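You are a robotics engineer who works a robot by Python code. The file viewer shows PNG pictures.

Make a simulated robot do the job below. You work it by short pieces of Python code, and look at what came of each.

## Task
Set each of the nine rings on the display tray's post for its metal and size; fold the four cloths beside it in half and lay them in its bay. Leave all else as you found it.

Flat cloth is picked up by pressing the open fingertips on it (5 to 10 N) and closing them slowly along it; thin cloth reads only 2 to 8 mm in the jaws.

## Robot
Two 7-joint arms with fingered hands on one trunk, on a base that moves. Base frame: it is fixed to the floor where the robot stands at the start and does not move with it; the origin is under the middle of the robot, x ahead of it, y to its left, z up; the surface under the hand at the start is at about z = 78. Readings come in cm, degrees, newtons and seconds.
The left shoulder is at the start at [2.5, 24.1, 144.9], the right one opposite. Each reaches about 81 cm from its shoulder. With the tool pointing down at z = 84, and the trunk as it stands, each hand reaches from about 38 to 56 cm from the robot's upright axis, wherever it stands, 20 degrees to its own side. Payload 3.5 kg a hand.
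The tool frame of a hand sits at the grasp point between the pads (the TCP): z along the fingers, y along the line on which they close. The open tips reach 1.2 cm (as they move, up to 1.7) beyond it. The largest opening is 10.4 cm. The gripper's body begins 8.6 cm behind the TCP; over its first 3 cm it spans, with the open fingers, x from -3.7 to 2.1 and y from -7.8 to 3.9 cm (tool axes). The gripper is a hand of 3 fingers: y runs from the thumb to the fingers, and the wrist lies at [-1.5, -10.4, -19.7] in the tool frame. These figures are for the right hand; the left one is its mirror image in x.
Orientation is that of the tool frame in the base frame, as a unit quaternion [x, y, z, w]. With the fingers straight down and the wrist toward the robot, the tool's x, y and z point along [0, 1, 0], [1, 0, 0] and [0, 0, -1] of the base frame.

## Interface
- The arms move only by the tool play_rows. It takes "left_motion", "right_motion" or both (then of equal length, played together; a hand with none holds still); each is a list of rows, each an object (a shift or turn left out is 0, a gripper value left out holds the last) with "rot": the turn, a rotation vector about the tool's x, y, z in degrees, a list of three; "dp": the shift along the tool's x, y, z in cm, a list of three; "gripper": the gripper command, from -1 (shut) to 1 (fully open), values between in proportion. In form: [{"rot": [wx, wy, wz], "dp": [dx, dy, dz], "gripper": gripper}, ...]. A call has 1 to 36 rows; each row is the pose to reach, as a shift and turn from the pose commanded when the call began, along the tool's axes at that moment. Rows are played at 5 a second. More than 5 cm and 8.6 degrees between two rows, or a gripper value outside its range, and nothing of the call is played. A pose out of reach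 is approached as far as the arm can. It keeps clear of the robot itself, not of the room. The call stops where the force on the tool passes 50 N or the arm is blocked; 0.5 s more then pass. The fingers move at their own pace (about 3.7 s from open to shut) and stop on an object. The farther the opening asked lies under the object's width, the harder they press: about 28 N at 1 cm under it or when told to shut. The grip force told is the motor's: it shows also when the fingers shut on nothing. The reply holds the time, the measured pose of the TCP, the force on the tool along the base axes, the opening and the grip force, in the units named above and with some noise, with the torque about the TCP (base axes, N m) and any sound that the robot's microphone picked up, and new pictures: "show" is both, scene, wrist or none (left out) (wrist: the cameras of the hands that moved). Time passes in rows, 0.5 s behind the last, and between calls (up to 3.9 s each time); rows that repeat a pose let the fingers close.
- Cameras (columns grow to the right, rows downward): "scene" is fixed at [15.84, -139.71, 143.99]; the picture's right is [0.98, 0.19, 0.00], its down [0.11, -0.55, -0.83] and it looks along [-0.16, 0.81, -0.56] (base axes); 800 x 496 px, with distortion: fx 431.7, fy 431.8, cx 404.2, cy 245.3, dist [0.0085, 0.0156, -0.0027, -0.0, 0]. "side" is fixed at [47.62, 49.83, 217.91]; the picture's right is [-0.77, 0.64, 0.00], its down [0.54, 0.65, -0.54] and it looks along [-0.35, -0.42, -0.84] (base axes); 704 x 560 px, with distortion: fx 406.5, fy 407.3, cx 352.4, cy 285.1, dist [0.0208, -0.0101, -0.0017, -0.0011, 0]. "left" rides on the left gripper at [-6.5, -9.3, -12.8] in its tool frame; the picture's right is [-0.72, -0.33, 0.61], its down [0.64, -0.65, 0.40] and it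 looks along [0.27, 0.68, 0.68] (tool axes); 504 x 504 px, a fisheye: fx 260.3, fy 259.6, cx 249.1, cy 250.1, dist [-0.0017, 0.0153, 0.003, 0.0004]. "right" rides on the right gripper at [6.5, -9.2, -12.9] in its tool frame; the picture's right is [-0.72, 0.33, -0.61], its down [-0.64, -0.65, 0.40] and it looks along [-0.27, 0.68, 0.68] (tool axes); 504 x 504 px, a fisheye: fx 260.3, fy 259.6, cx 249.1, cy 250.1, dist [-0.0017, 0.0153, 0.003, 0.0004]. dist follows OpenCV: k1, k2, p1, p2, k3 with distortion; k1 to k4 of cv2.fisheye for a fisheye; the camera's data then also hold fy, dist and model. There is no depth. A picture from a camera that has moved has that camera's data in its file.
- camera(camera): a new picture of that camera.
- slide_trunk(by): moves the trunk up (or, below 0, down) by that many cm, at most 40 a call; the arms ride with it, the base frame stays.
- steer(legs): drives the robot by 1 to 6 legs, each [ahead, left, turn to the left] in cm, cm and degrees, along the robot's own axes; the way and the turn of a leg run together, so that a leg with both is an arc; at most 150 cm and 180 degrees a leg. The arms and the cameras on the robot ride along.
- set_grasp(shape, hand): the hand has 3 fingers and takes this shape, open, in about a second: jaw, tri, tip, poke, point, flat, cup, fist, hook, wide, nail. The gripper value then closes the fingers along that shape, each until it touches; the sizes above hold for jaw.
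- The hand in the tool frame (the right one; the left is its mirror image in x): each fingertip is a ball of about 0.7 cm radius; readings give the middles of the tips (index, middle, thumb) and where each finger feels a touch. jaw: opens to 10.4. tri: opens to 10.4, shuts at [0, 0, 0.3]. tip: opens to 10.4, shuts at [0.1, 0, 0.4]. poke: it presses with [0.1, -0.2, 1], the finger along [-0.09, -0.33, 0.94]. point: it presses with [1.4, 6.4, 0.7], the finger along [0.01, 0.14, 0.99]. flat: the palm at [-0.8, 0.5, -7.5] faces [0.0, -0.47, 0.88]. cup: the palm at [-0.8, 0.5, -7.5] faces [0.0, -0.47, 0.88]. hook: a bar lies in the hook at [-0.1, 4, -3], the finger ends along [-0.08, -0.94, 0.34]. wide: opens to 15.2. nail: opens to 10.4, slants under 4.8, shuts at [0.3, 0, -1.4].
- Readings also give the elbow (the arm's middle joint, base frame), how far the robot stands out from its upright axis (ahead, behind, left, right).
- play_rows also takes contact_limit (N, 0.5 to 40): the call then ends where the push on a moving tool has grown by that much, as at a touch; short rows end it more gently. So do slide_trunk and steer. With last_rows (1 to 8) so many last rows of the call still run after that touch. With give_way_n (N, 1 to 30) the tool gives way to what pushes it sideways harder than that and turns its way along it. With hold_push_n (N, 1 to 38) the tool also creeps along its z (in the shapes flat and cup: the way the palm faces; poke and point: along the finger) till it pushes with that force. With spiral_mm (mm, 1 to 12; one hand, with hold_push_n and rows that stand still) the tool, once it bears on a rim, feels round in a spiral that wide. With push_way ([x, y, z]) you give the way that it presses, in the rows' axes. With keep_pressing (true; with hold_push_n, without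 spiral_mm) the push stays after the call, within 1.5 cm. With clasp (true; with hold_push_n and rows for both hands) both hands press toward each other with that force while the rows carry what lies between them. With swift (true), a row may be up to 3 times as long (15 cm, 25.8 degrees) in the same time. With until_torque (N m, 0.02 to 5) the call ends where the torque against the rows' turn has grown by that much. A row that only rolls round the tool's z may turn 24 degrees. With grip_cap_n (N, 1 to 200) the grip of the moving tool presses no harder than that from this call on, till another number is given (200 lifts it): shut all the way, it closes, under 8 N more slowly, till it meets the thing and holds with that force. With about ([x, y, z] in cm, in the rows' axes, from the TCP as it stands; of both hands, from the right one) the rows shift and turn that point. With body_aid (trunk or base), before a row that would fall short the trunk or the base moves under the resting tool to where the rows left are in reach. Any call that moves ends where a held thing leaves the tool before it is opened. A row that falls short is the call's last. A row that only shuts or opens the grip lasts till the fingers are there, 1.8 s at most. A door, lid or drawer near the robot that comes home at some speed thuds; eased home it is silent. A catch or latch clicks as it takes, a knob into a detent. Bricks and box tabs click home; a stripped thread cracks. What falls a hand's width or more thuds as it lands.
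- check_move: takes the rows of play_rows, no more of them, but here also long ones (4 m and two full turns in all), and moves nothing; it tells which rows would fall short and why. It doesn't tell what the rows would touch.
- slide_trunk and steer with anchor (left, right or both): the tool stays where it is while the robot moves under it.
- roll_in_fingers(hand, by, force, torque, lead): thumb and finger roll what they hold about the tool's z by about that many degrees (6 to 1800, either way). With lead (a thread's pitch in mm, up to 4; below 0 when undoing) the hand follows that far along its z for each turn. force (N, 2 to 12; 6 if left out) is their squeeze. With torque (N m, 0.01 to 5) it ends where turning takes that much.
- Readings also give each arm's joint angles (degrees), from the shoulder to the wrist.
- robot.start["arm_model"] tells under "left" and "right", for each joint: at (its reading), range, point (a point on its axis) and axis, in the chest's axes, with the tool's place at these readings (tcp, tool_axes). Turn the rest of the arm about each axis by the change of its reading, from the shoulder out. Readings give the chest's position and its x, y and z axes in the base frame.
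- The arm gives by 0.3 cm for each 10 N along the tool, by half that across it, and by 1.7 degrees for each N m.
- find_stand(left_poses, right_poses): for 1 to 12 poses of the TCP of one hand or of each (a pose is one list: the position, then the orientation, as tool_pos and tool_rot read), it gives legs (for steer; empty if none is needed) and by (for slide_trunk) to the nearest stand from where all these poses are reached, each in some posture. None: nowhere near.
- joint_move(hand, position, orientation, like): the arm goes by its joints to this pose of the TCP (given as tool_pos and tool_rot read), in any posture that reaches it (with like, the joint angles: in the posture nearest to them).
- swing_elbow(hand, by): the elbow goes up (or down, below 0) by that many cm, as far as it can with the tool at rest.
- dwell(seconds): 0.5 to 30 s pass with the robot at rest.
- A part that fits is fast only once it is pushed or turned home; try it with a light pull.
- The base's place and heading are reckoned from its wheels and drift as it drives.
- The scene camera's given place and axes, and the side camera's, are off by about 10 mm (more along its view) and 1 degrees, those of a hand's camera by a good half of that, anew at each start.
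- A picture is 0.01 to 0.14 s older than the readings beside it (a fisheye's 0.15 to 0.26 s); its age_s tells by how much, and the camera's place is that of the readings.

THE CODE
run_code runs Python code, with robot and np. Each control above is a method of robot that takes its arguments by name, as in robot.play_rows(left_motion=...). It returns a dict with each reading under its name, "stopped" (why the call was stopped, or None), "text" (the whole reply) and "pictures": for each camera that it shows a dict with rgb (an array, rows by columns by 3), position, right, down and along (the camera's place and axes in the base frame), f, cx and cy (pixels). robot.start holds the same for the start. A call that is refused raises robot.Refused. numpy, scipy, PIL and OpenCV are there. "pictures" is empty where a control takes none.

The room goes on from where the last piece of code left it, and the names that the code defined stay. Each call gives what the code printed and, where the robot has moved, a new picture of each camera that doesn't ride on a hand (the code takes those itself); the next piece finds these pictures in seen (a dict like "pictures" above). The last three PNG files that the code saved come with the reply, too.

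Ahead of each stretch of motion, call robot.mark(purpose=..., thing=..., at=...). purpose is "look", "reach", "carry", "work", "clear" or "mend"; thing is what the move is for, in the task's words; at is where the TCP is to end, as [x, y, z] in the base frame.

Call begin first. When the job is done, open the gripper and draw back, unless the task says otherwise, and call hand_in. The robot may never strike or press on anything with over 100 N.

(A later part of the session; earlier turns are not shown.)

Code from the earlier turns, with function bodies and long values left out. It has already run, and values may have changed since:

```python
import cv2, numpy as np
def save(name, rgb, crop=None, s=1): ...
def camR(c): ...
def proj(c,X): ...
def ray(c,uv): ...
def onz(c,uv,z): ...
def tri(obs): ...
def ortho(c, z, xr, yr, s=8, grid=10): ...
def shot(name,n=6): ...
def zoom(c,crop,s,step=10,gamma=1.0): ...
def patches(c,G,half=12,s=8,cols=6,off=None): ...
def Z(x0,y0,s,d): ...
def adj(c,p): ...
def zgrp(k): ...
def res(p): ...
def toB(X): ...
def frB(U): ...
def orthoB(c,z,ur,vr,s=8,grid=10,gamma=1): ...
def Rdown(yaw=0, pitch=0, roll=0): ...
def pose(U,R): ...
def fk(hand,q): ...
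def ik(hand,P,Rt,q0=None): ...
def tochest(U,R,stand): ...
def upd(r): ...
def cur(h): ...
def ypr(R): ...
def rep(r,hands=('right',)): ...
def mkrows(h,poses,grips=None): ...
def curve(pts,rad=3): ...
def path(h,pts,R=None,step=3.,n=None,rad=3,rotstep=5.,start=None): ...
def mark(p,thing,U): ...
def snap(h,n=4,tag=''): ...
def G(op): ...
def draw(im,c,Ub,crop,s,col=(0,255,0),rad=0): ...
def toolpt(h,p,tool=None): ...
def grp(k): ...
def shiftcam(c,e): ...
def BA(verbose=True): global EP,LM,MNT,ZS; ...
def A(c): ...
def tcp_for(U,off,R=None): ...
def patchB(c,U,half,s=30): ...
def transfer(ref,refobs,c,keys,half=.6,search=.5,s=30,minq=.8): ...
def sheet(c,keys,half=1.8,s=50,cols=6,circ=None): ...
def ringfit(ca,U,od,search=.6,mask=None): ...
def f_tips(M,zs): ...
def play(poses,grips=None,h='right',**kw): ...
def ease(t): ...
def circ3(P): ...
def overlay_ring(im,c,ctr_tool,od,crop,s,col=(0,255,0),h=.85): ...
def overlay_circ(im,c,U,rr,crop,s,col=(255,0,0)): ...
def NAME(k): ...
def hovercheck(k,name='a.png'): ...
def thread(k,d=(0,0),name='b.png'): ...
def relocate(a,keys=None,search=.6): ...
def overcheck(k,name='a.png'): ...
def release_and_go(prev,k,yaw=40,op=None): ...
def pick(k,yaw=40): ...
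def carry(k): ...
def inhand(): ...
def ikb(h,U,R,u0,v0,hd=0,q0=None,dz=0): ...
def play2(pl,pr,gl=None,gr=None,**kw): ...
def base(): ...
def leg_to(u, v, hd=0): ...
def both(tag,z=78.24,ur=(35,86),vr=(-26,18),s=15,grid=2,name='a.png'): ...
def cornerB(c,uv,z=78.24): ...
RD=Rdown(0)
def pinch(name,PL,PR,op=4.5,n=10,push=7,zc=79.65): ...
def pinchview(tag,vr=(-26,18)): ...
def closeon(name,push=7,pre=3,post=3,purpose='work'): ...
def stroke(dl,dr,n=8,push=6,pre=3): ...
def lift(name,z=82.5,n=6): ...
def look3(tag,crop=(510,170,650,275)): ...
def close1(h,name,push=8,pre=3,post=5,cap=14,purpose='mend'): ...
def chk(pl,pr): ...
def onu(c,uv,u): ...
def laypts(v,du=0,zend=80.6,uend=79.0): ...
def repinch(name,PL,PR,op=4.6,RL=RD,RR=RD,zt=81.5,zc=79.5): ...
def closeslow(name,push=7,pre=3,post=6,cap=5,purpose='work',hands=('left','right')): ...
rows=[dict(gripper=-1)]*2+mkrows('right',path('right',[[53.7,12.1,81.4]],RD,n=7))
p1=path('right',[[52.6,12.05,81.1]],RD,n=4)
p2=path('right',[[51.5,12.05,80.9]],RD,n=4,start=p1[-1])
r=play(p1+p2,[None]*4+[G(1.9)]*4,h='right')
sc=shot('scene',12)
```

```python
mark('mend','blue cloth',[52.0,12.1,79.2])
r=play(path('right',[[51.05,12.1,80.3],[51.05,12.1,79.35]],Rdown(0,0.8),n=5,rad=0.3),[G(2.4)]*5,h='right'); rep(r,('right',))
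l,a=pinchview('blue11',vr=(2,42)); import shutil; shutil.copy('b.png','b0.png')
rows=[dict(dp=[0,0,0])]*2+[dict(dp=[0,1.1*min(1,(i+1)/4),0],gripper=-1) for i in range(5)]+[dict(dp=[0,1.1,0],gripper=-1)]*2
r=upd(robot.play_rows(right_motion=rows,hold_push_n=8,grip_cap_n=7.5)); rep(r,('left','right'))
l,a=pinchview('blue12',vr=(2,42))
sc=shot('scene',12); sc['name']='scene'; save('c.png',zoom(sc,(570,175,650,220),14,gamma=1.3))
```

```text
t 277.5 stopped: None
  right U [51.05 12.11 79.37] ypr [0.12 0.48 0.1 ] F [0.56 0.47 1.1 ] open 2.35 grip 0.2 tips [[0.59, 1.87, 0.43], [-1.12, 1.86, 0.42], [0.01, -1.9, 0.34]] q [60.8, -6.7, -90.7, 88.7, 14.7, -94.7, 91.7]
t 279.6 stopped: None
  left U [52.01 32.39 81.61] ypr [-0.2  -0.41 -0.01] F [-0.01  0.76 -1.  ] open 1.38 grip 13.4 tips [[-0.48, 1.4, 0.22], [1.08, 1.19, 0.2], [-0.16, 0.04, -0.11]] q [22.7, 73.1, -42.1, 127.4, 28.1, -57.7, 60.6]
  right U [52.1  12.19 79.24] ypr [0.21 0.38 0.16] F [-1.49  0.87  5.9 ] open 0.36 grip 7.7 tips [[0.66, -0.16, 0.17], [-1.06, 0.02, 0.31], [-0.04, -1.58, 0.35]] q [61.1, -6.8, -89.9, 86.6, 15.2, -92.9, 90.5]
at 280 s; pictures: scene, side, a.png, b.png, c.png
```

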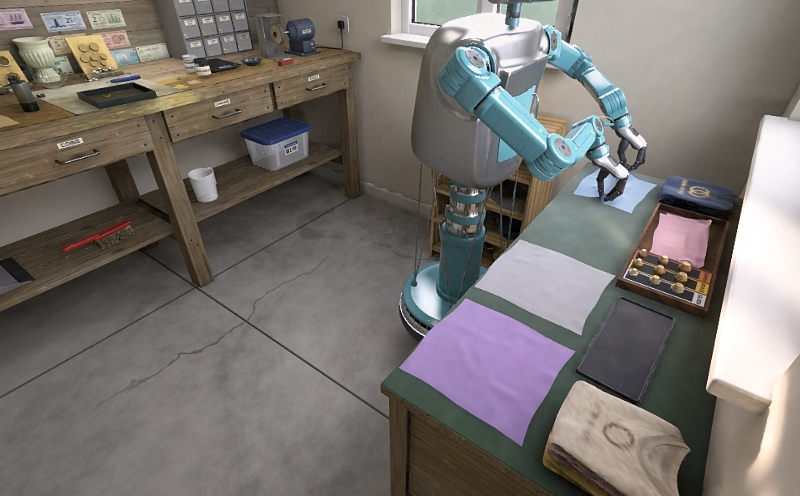

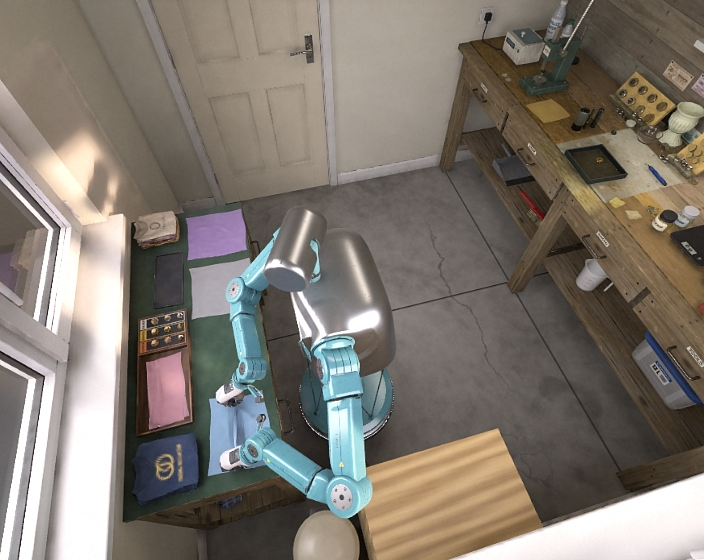

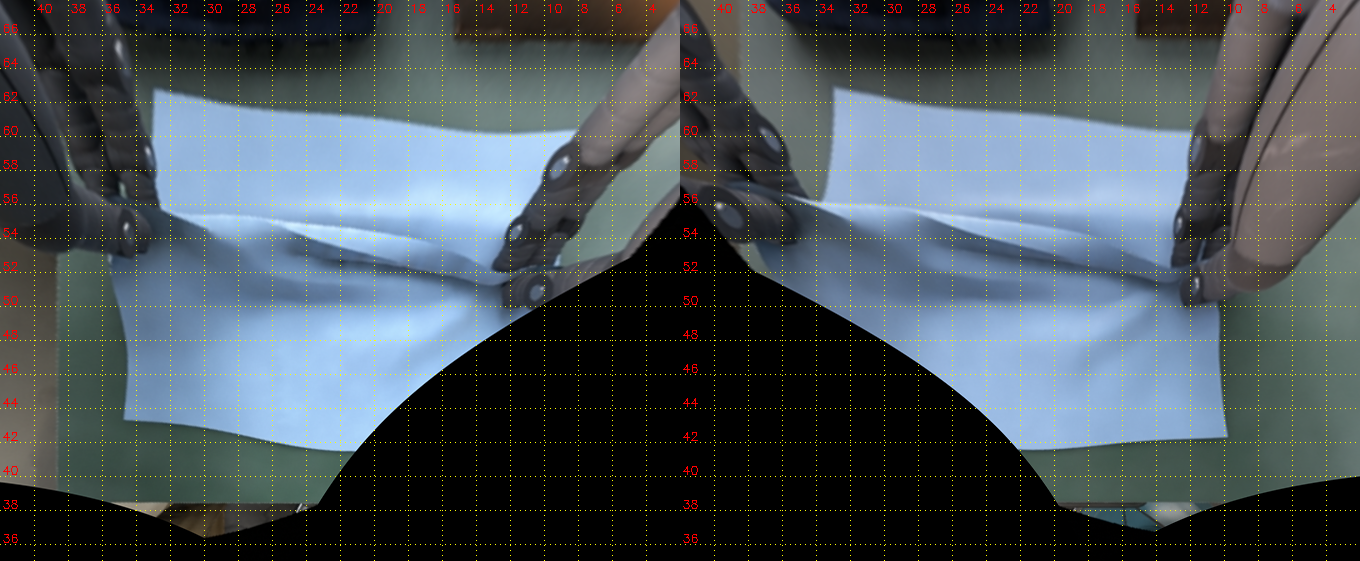

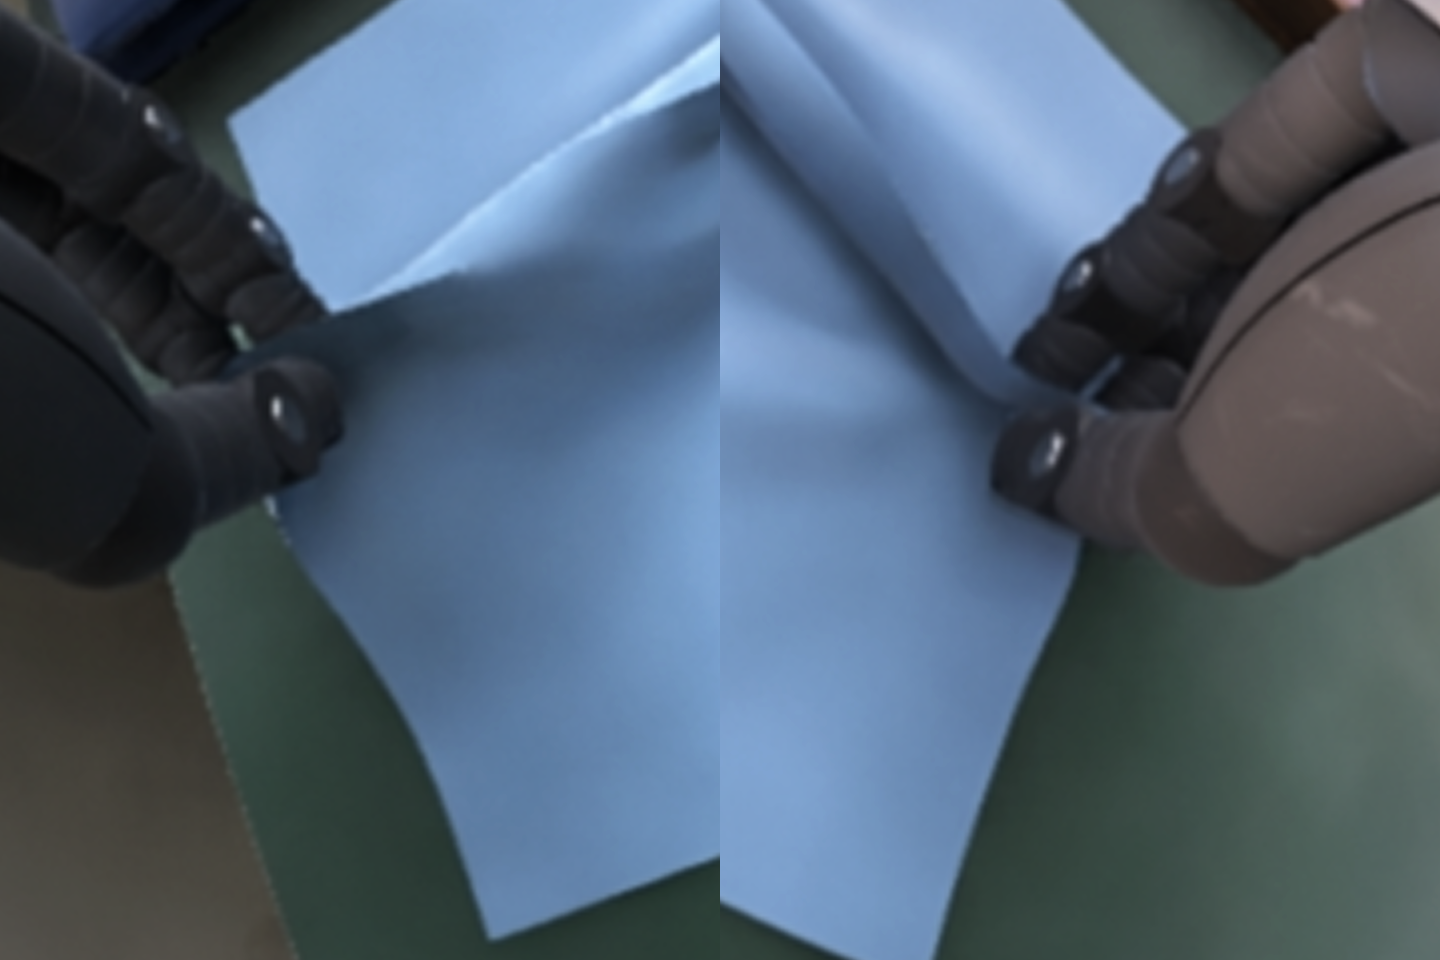

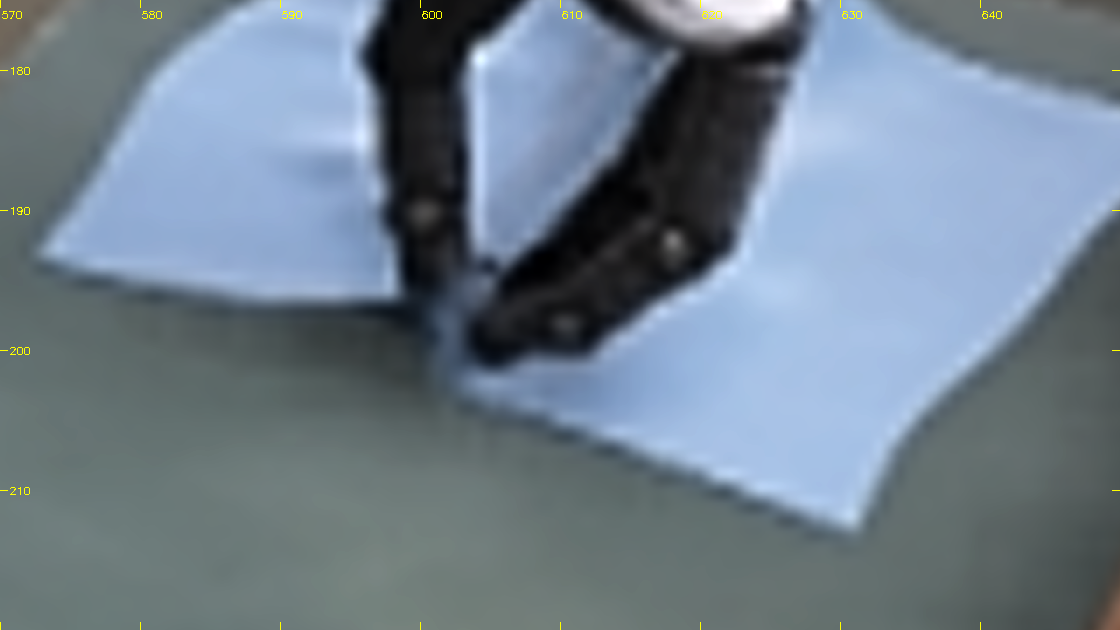

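```python
mark('work','blue cloth',[53.2,12.2,91])
n=8
pl=path('left',[[52.0,32.35,85]],RD,n=n); pr=path('right',[[52.6,12.25,85]],RD,n=n)
rl=[dict(gripper=-1)]+mkrows('left',pl); rr=[dict(gripper=-1)]+mkrows('right',pr)
r=upd(robot.play_rows(left_motion=rl,right_motion=rr,grip_cap_n=12)); rep(r,('left','right'))
l,a,sc=look3('bluelift2',crop=(550,120,690,235))
both('blue13',ur=(35,68),vr=(2,42),s=17)
```

```text
t 282.3 stopped: None
  left U [51.99 32.34 85.04] ypr [-0.2  -0.25  0.03] F [ 0.28  0.35 -1.2 ] open 1.29 grip 12.2 tips [[-0.48, 1.4, 0.22], [1.08, 1.19, 0.2], [-0.16, 0.04, -0.11]] q [25.4, 76.2, -39.7, 131.3, 33.7, -60.9, 60.0]
  right U [52.63 12.21 84.81] ypr [-0.3   0.63  0.14] F [0.49 1.1  1.2 ] open 0.0 grip 11.8 tips [[0.7, -0.18, 0.19], [-1.06, 0.01, 0.37], [-0.1, -1.25, 0.22]] q [68.2, -7.2, -87.7, 91.6, 22.0, -99.0, 91.2]
at 282 s; pictures: scene, side, b.png, c.png, a.png
```

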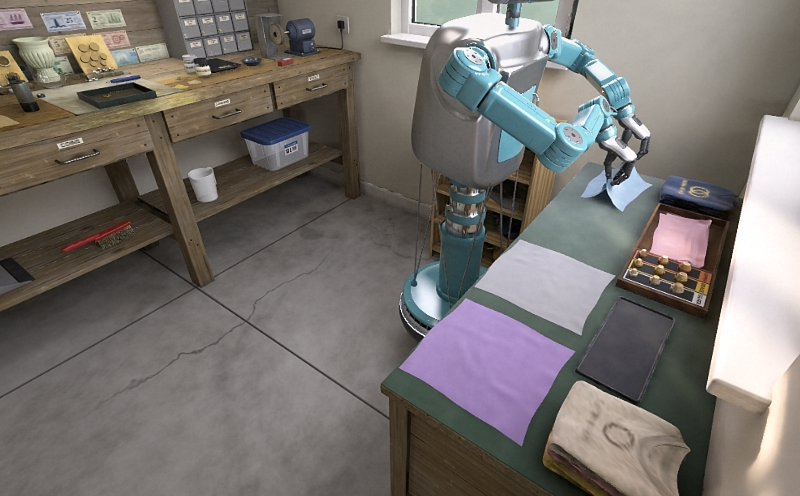

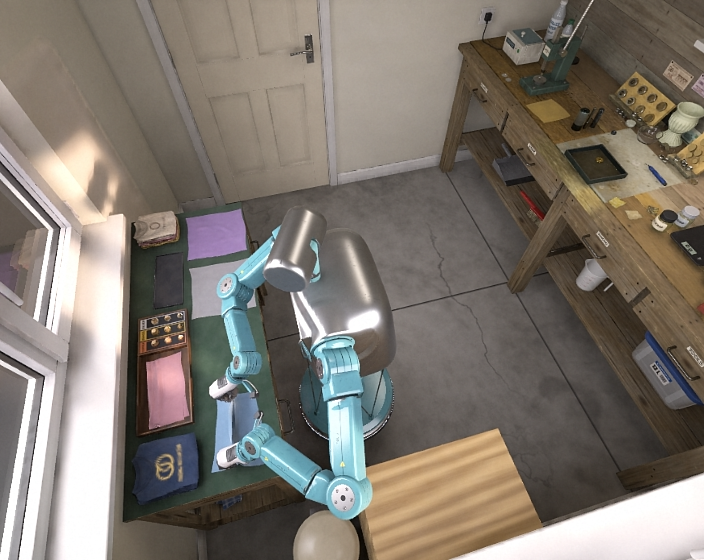

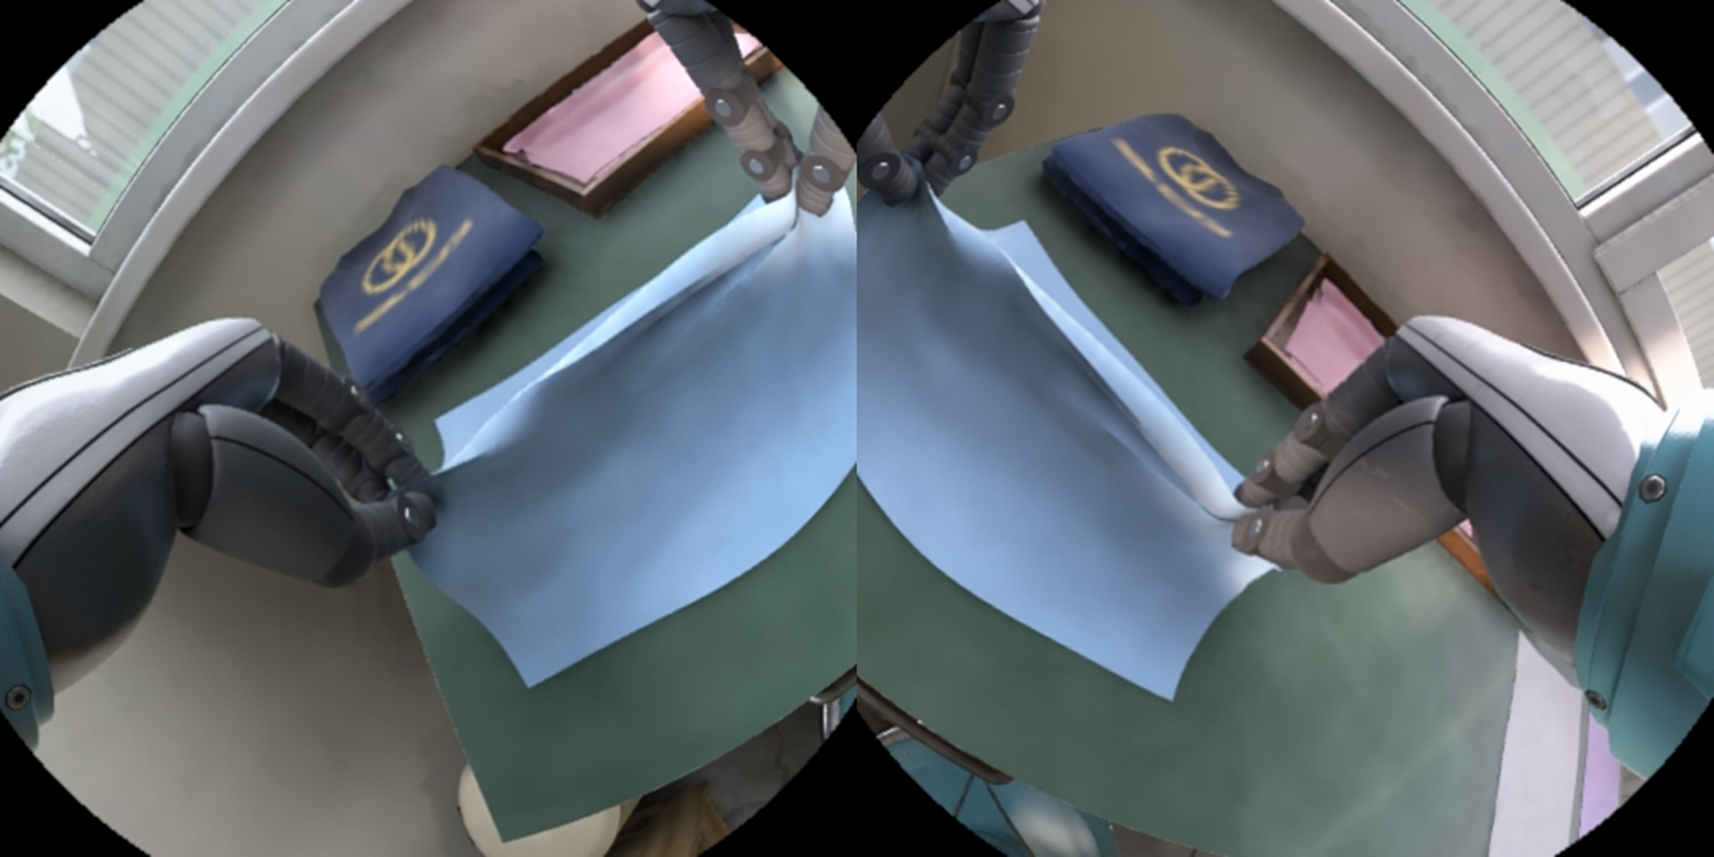

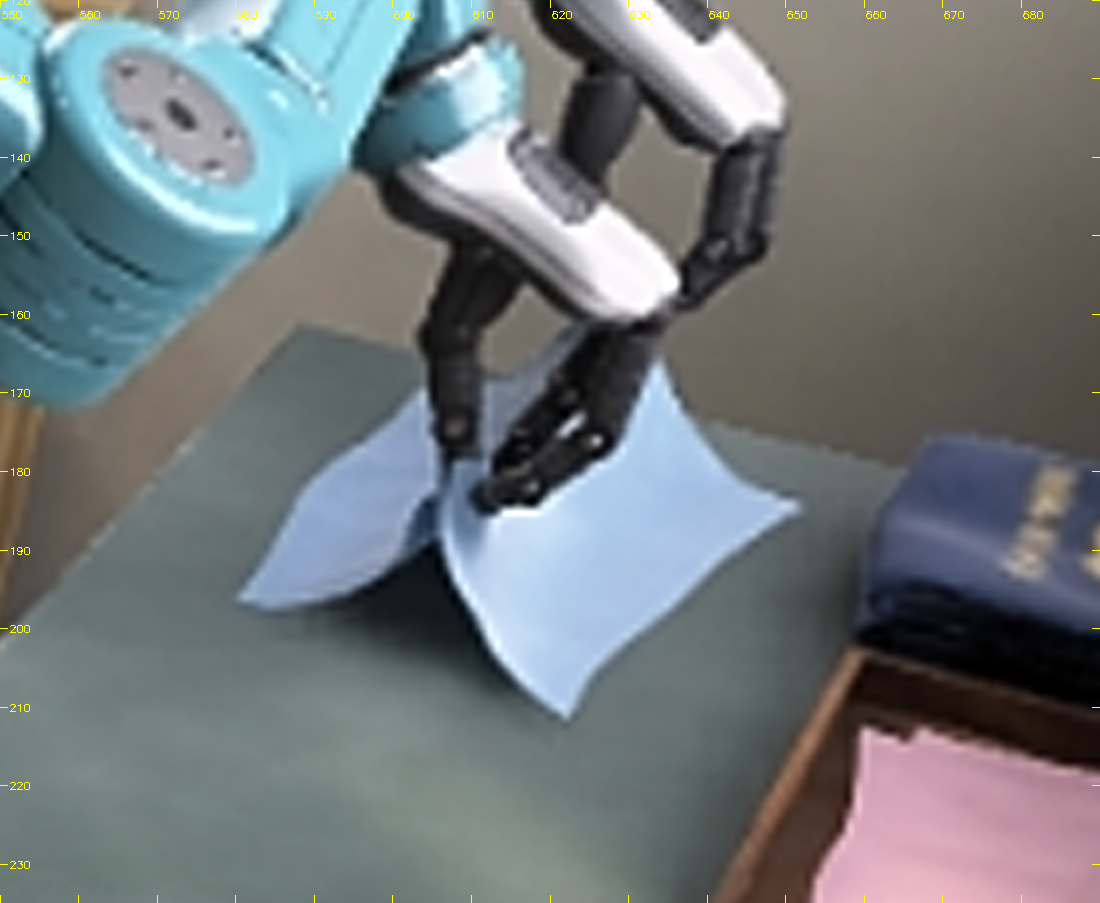

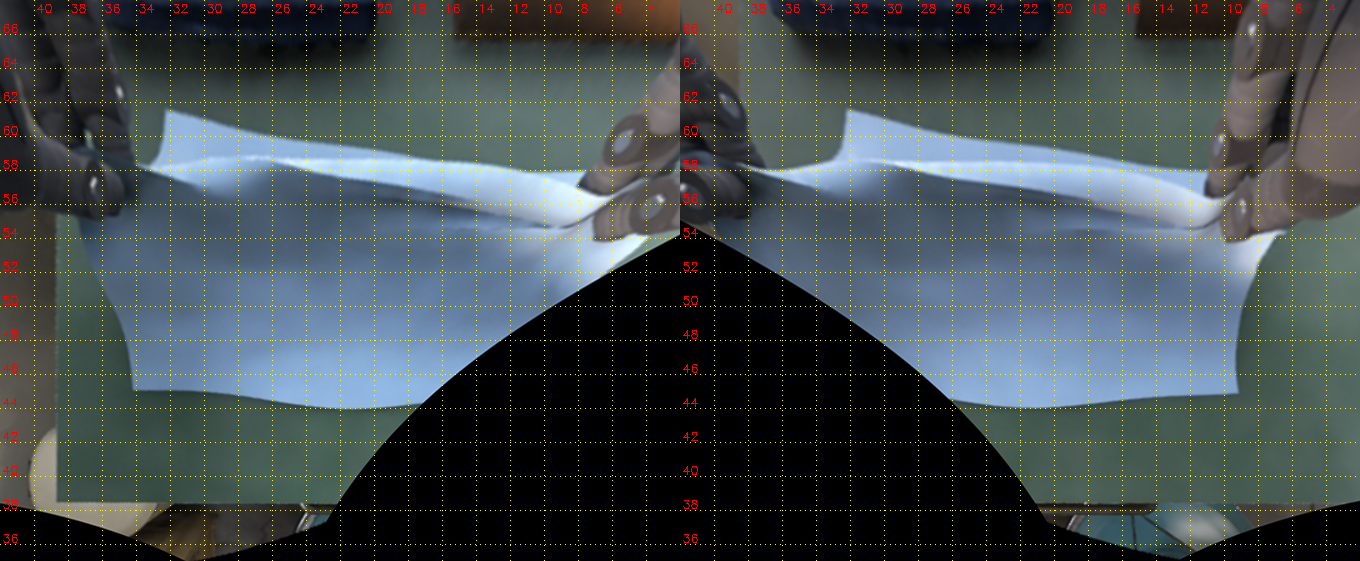

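```python
vl,vr_=10.65,-9.45
mark('carry','blue cloth',[60.6,vr_,92])
n=18
pl=path('left',[[52.6,32.0,91],[57,22,92],[59.4,vl,92]],RD,n=n,rad=4); pr=path('right',[[53.8,11.9,91],[58.2,1.9,92],[60.6,vr_,92]],RD,n=n,rad=4)
r=chk(pl,pr)
if 'every row is in reach' in r['text']:
    r=play2(pl,pr); rep(r,('left','right'))
    l,a,sc=look3('hang',crop=(560,130,720,260))
    save('a.png',np.hstack([orthoB(A(c),80.35,(52,88),(-22,22),17,grid=2) for c in (l,a)]))
```

```text
every row is in reach
left fingertips at the last pose, as now bent (base frame): [[59.7, -15.7, 91.8], [60.1, -14.1, 91.8], [58.6, -14.7, 92.1]]
right fingertips at the last pose, as now bent (base frame): [[51.5, -32.7, 91.8], [50.9, -34.3, 91.6], [50.2, -33.0, 91.7]]
t 286.6 stopped: None
  left U [59.52 10.7  91.98] ypr [ 0.28  0.35 -0.09] F [-0.01  0.76 -0.7 ] open 1.29 grip 12.0 tips [[-0.48, 1.4, 0.22], [1.08, 1.19, 0.2], [-0.16, 0.04, -0.11]] q [57.4, 27.1, -54.7, 118.7, 25.2, -101.7, 61.4]
  right U [60.6  -9.43 92.05] ypr [ 0.21 -0.09 -0.35] F [0.41 1.28 0.8 ] open 0.0 grip 12.2 tips [[0.73, -0.18, 0.34], [-1.06, 0.01, 0.37], [-0.1, -1.25, 0.22]] q [83.3, 32.9, -83.6, 114.8, 41.1, -87.2, 79.9]
at 287 s; pictures: scene, side, b.png, c.png, a.png
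```

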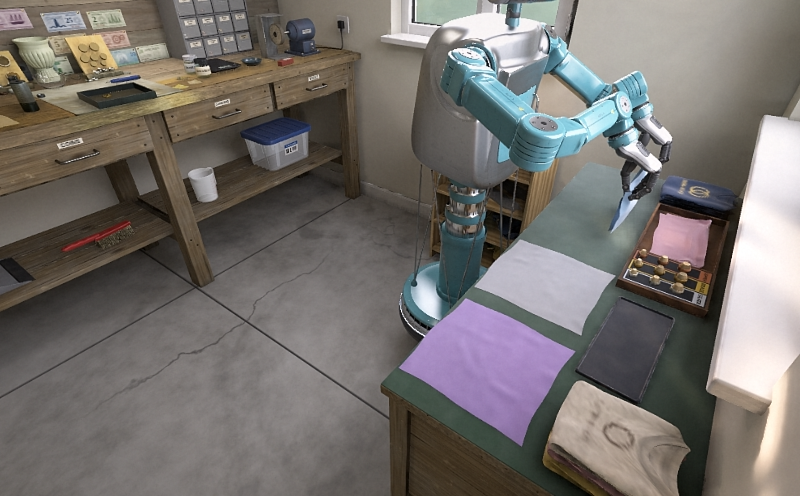

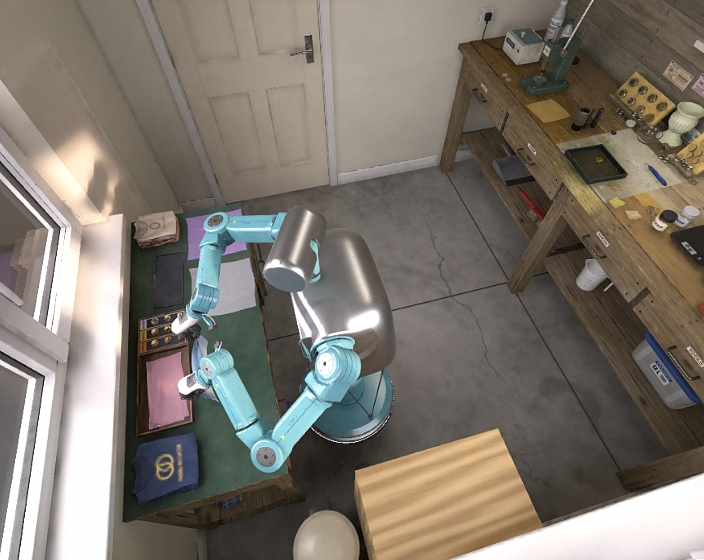

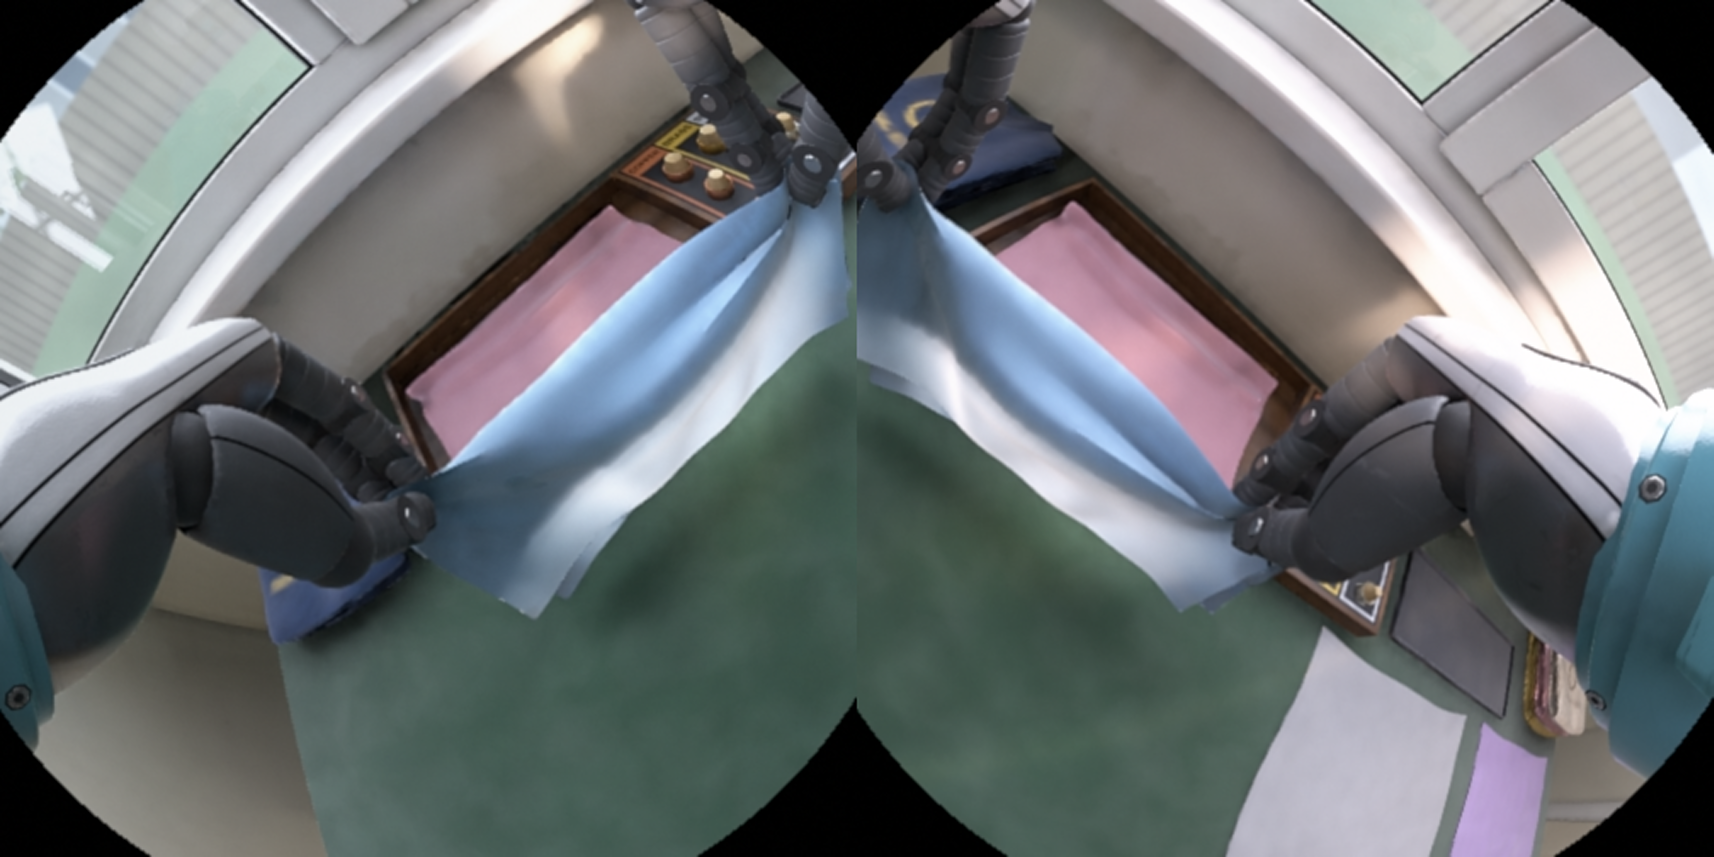

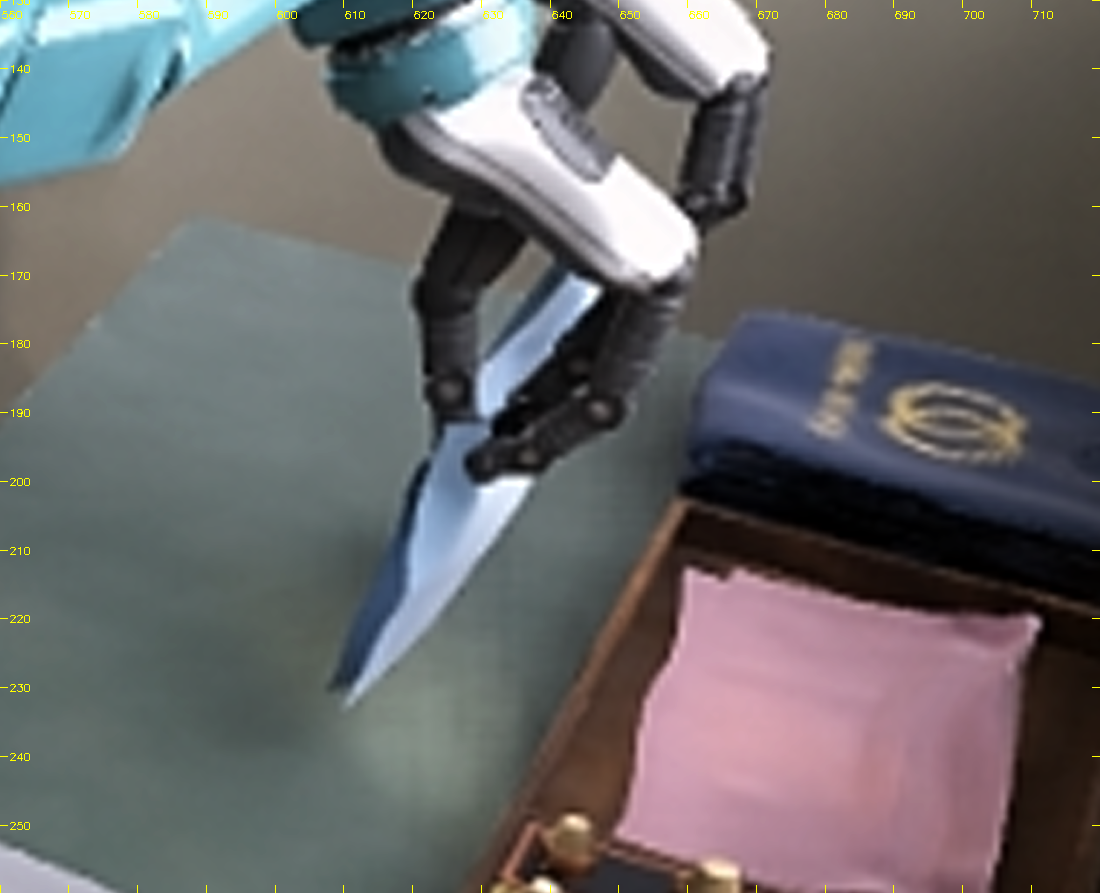

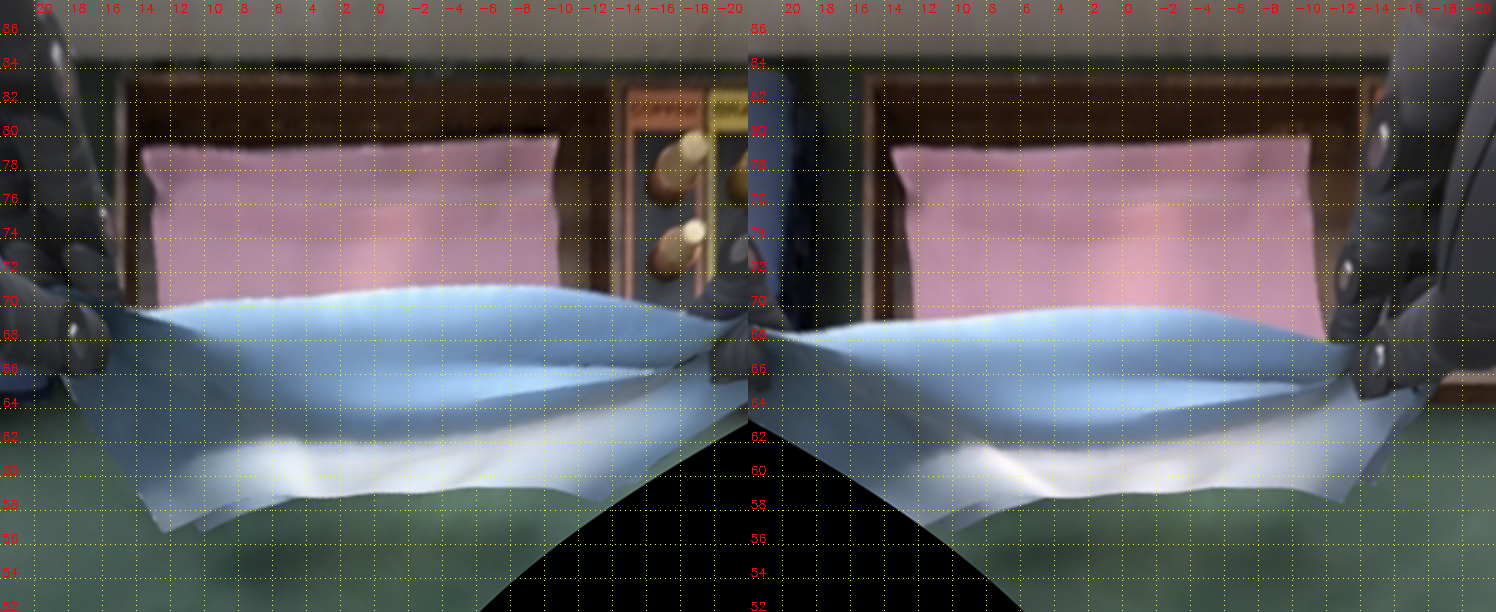

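```python
vl,vr_=11.4,-8.7
mark('carry','blue cloth',[78.9,vr_,81.1])
n=22
pl=path('left',laypts(vl,-1.2,81.1),RD,n=n,rad=3); pr=path('right',laypts(vr_,0.0,81.1),RD,n=n,rad=3)
r=play2(pl,pr); rep(r,('left','right'))
l,a,sc=look3('laid',crop=(600,170,760,300))
both('laid',z=79.2,ur=(58,88),vr=(-22,22),s=17)
```

```text
t 291.4 stopped: None
  left U [77.77 11.33 81.15] ypr [-0.2   0.16  0.03] F [-0.15  0.59 -0.6 ] open 1.29 grip 11.7 tips [[-0.48, 1.4, 0.22], [1.08, 1.19, 0.2], [-0.16, 0.04, -0.11]] q [65.1, 9.7, -55.1, 55.0, 24.6, -61.0, 40.3]
  right U [79.03 -8.73 81.  ] ypr [-0.2  -0.06 -0.1 ] F [-0.21  0.23  1.5 ] open 0.0 grip 11.8 tips [[0.73, -0.18, 0.34], [-1.06, 0.01, 0.37], [-0.1, -1.25, 0.22]] q [78.1, 6.4, -83.2, 43.3, 44.4, -50.9, 50.2]
at 292 s; pictures: scene, side, b.png, c.png, a.png
```

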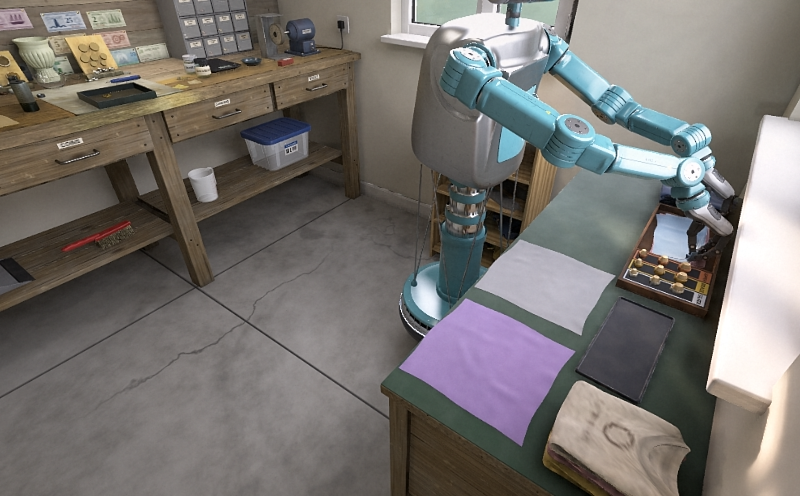

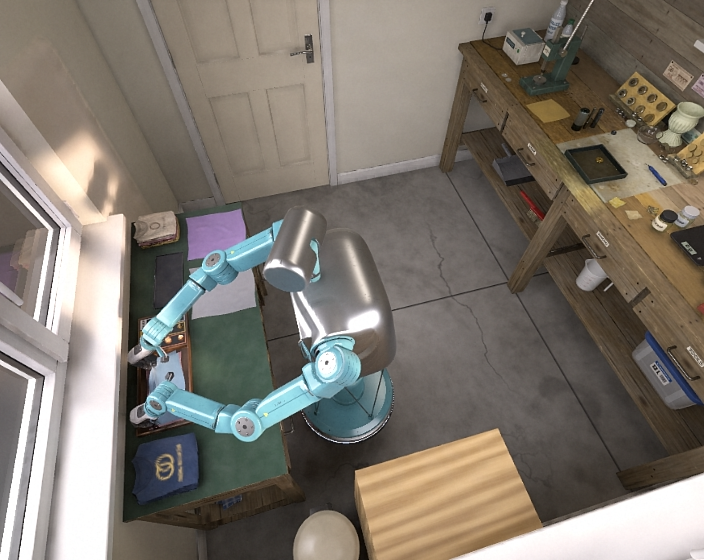

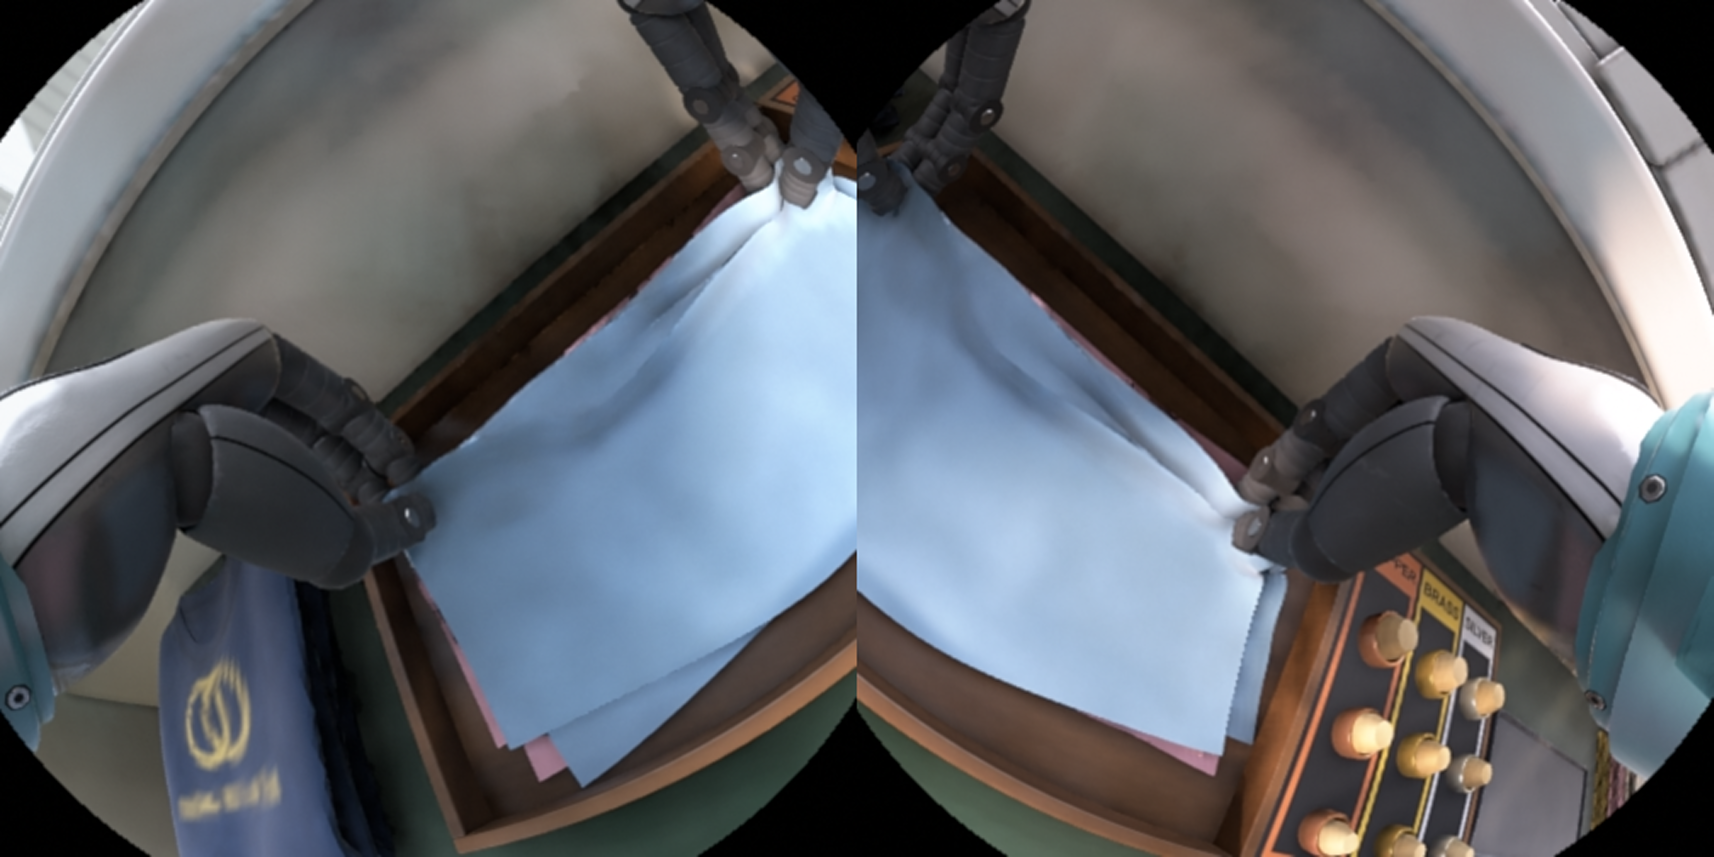

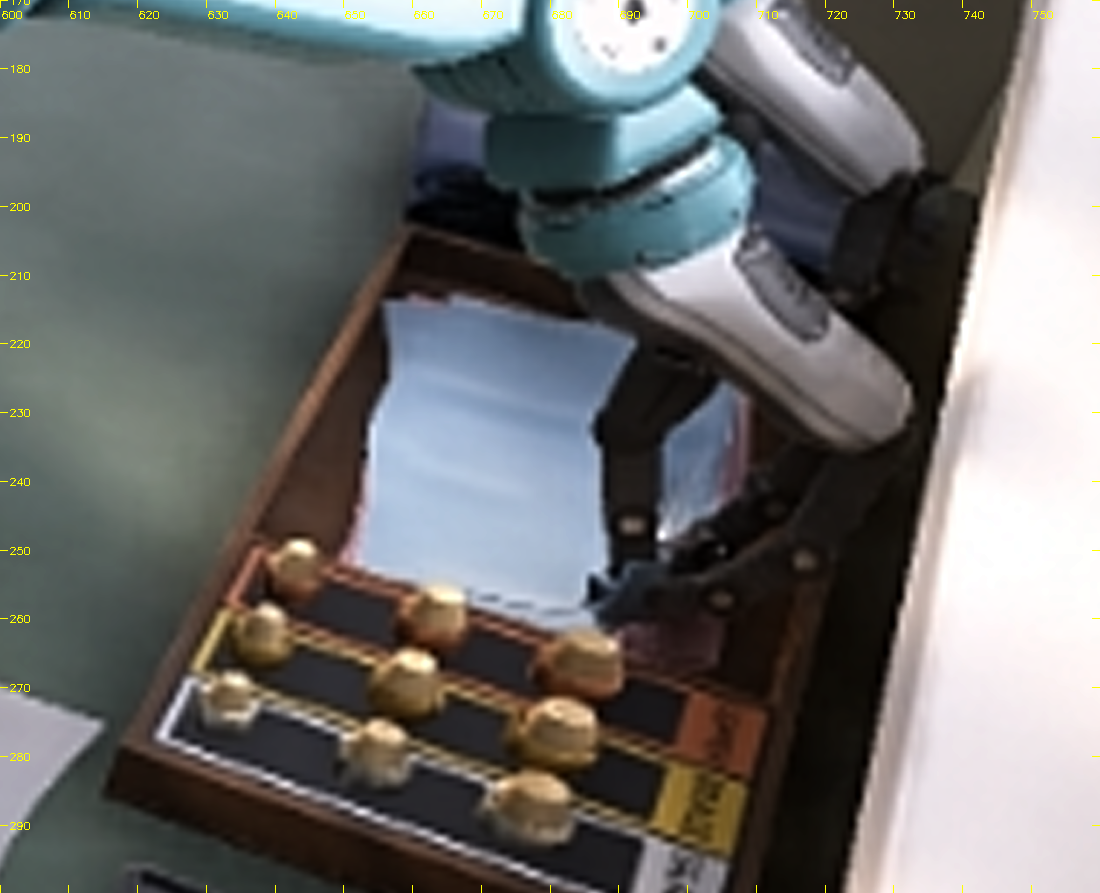

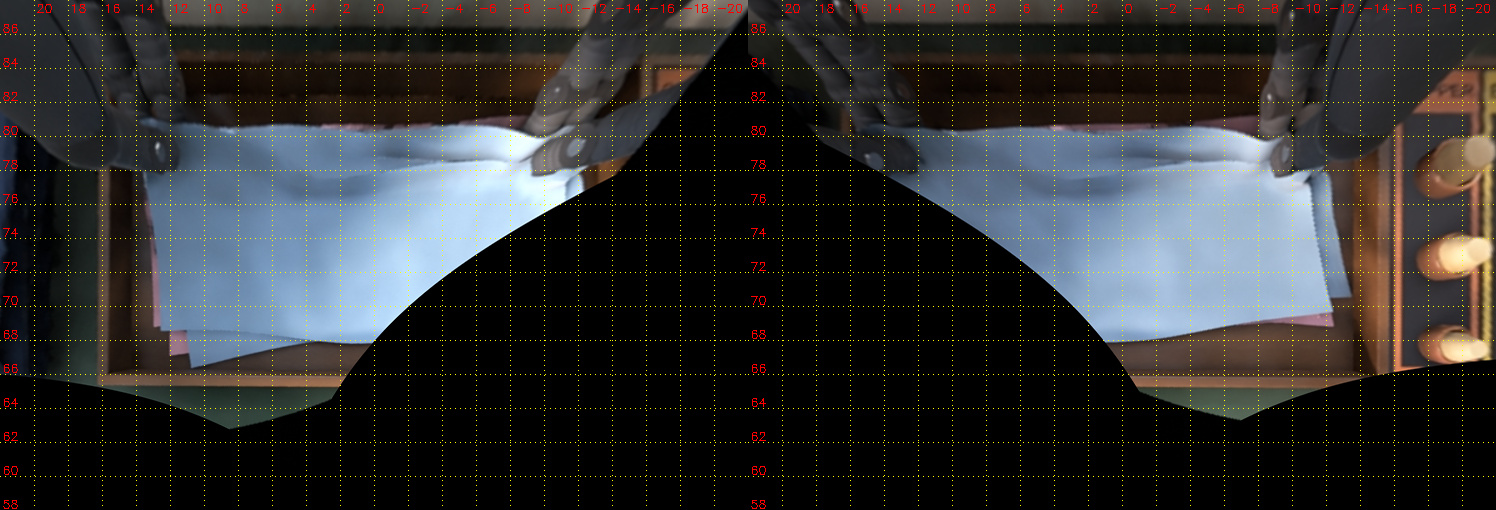

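```python
UL,_=cur('left'); UR,_=cur('right')
mark('clear','blue cloth',[UR[0],UR[1],81.7])
pl=path('left',[[UL[0]+0.6,UL[1],81.15]],RD,n=3); pl+=path('left',[[UL[0]+0.7,UL[1],81.7]],RD,n=6,start=pl[-1])
pr=path('right',[[UR[0],UR[1],81.1]],RD,n=3); pr+=path('right',[[UR[0],UR[1],81.7]],RD,n=6,start=pr[-1])
g=[None]*3+[G(3.6)]*6
r=play2(pl,pr,g,g); rep(r,('left','right'))
l,a,sc=look3('released',crop=(600,170,760,300))
both('laid',z=79.2,ur=(58,88),vr=(-22,22),s=17)
```

```text
t 294.3 stopped: None
  left U [78.43 11.42 81.61] ypr [ 0.28 -0.    0.  ] F [-0.01  0.76 -1.2 ] open 3.47 grip 0.1 tips [[-0.59, 2.5, 0.43], [1.15, 2.54, 0.36], [-0.07, -2.59, 0.21]] q [66.4, 8.6, -54.7, 52.4, 24.9, -60.7, 39.6]
  right U [79.01 -8.68 81.72] ypr [ 0.28 -0.16  0.38] F [0.51 0.34 0.6 ] open 3.55 grip 0.2 tips [[0.61, 2.46, 0.41], [-1.14, 2.48, 0.41], [0.02, -2.58, 0.31]] q [78.5, 7.2, -82.7, 44.8, 45.2, -51.6, 49.4]
at 294 s; pictures: scene, side, b.png, c.png, a.png
```

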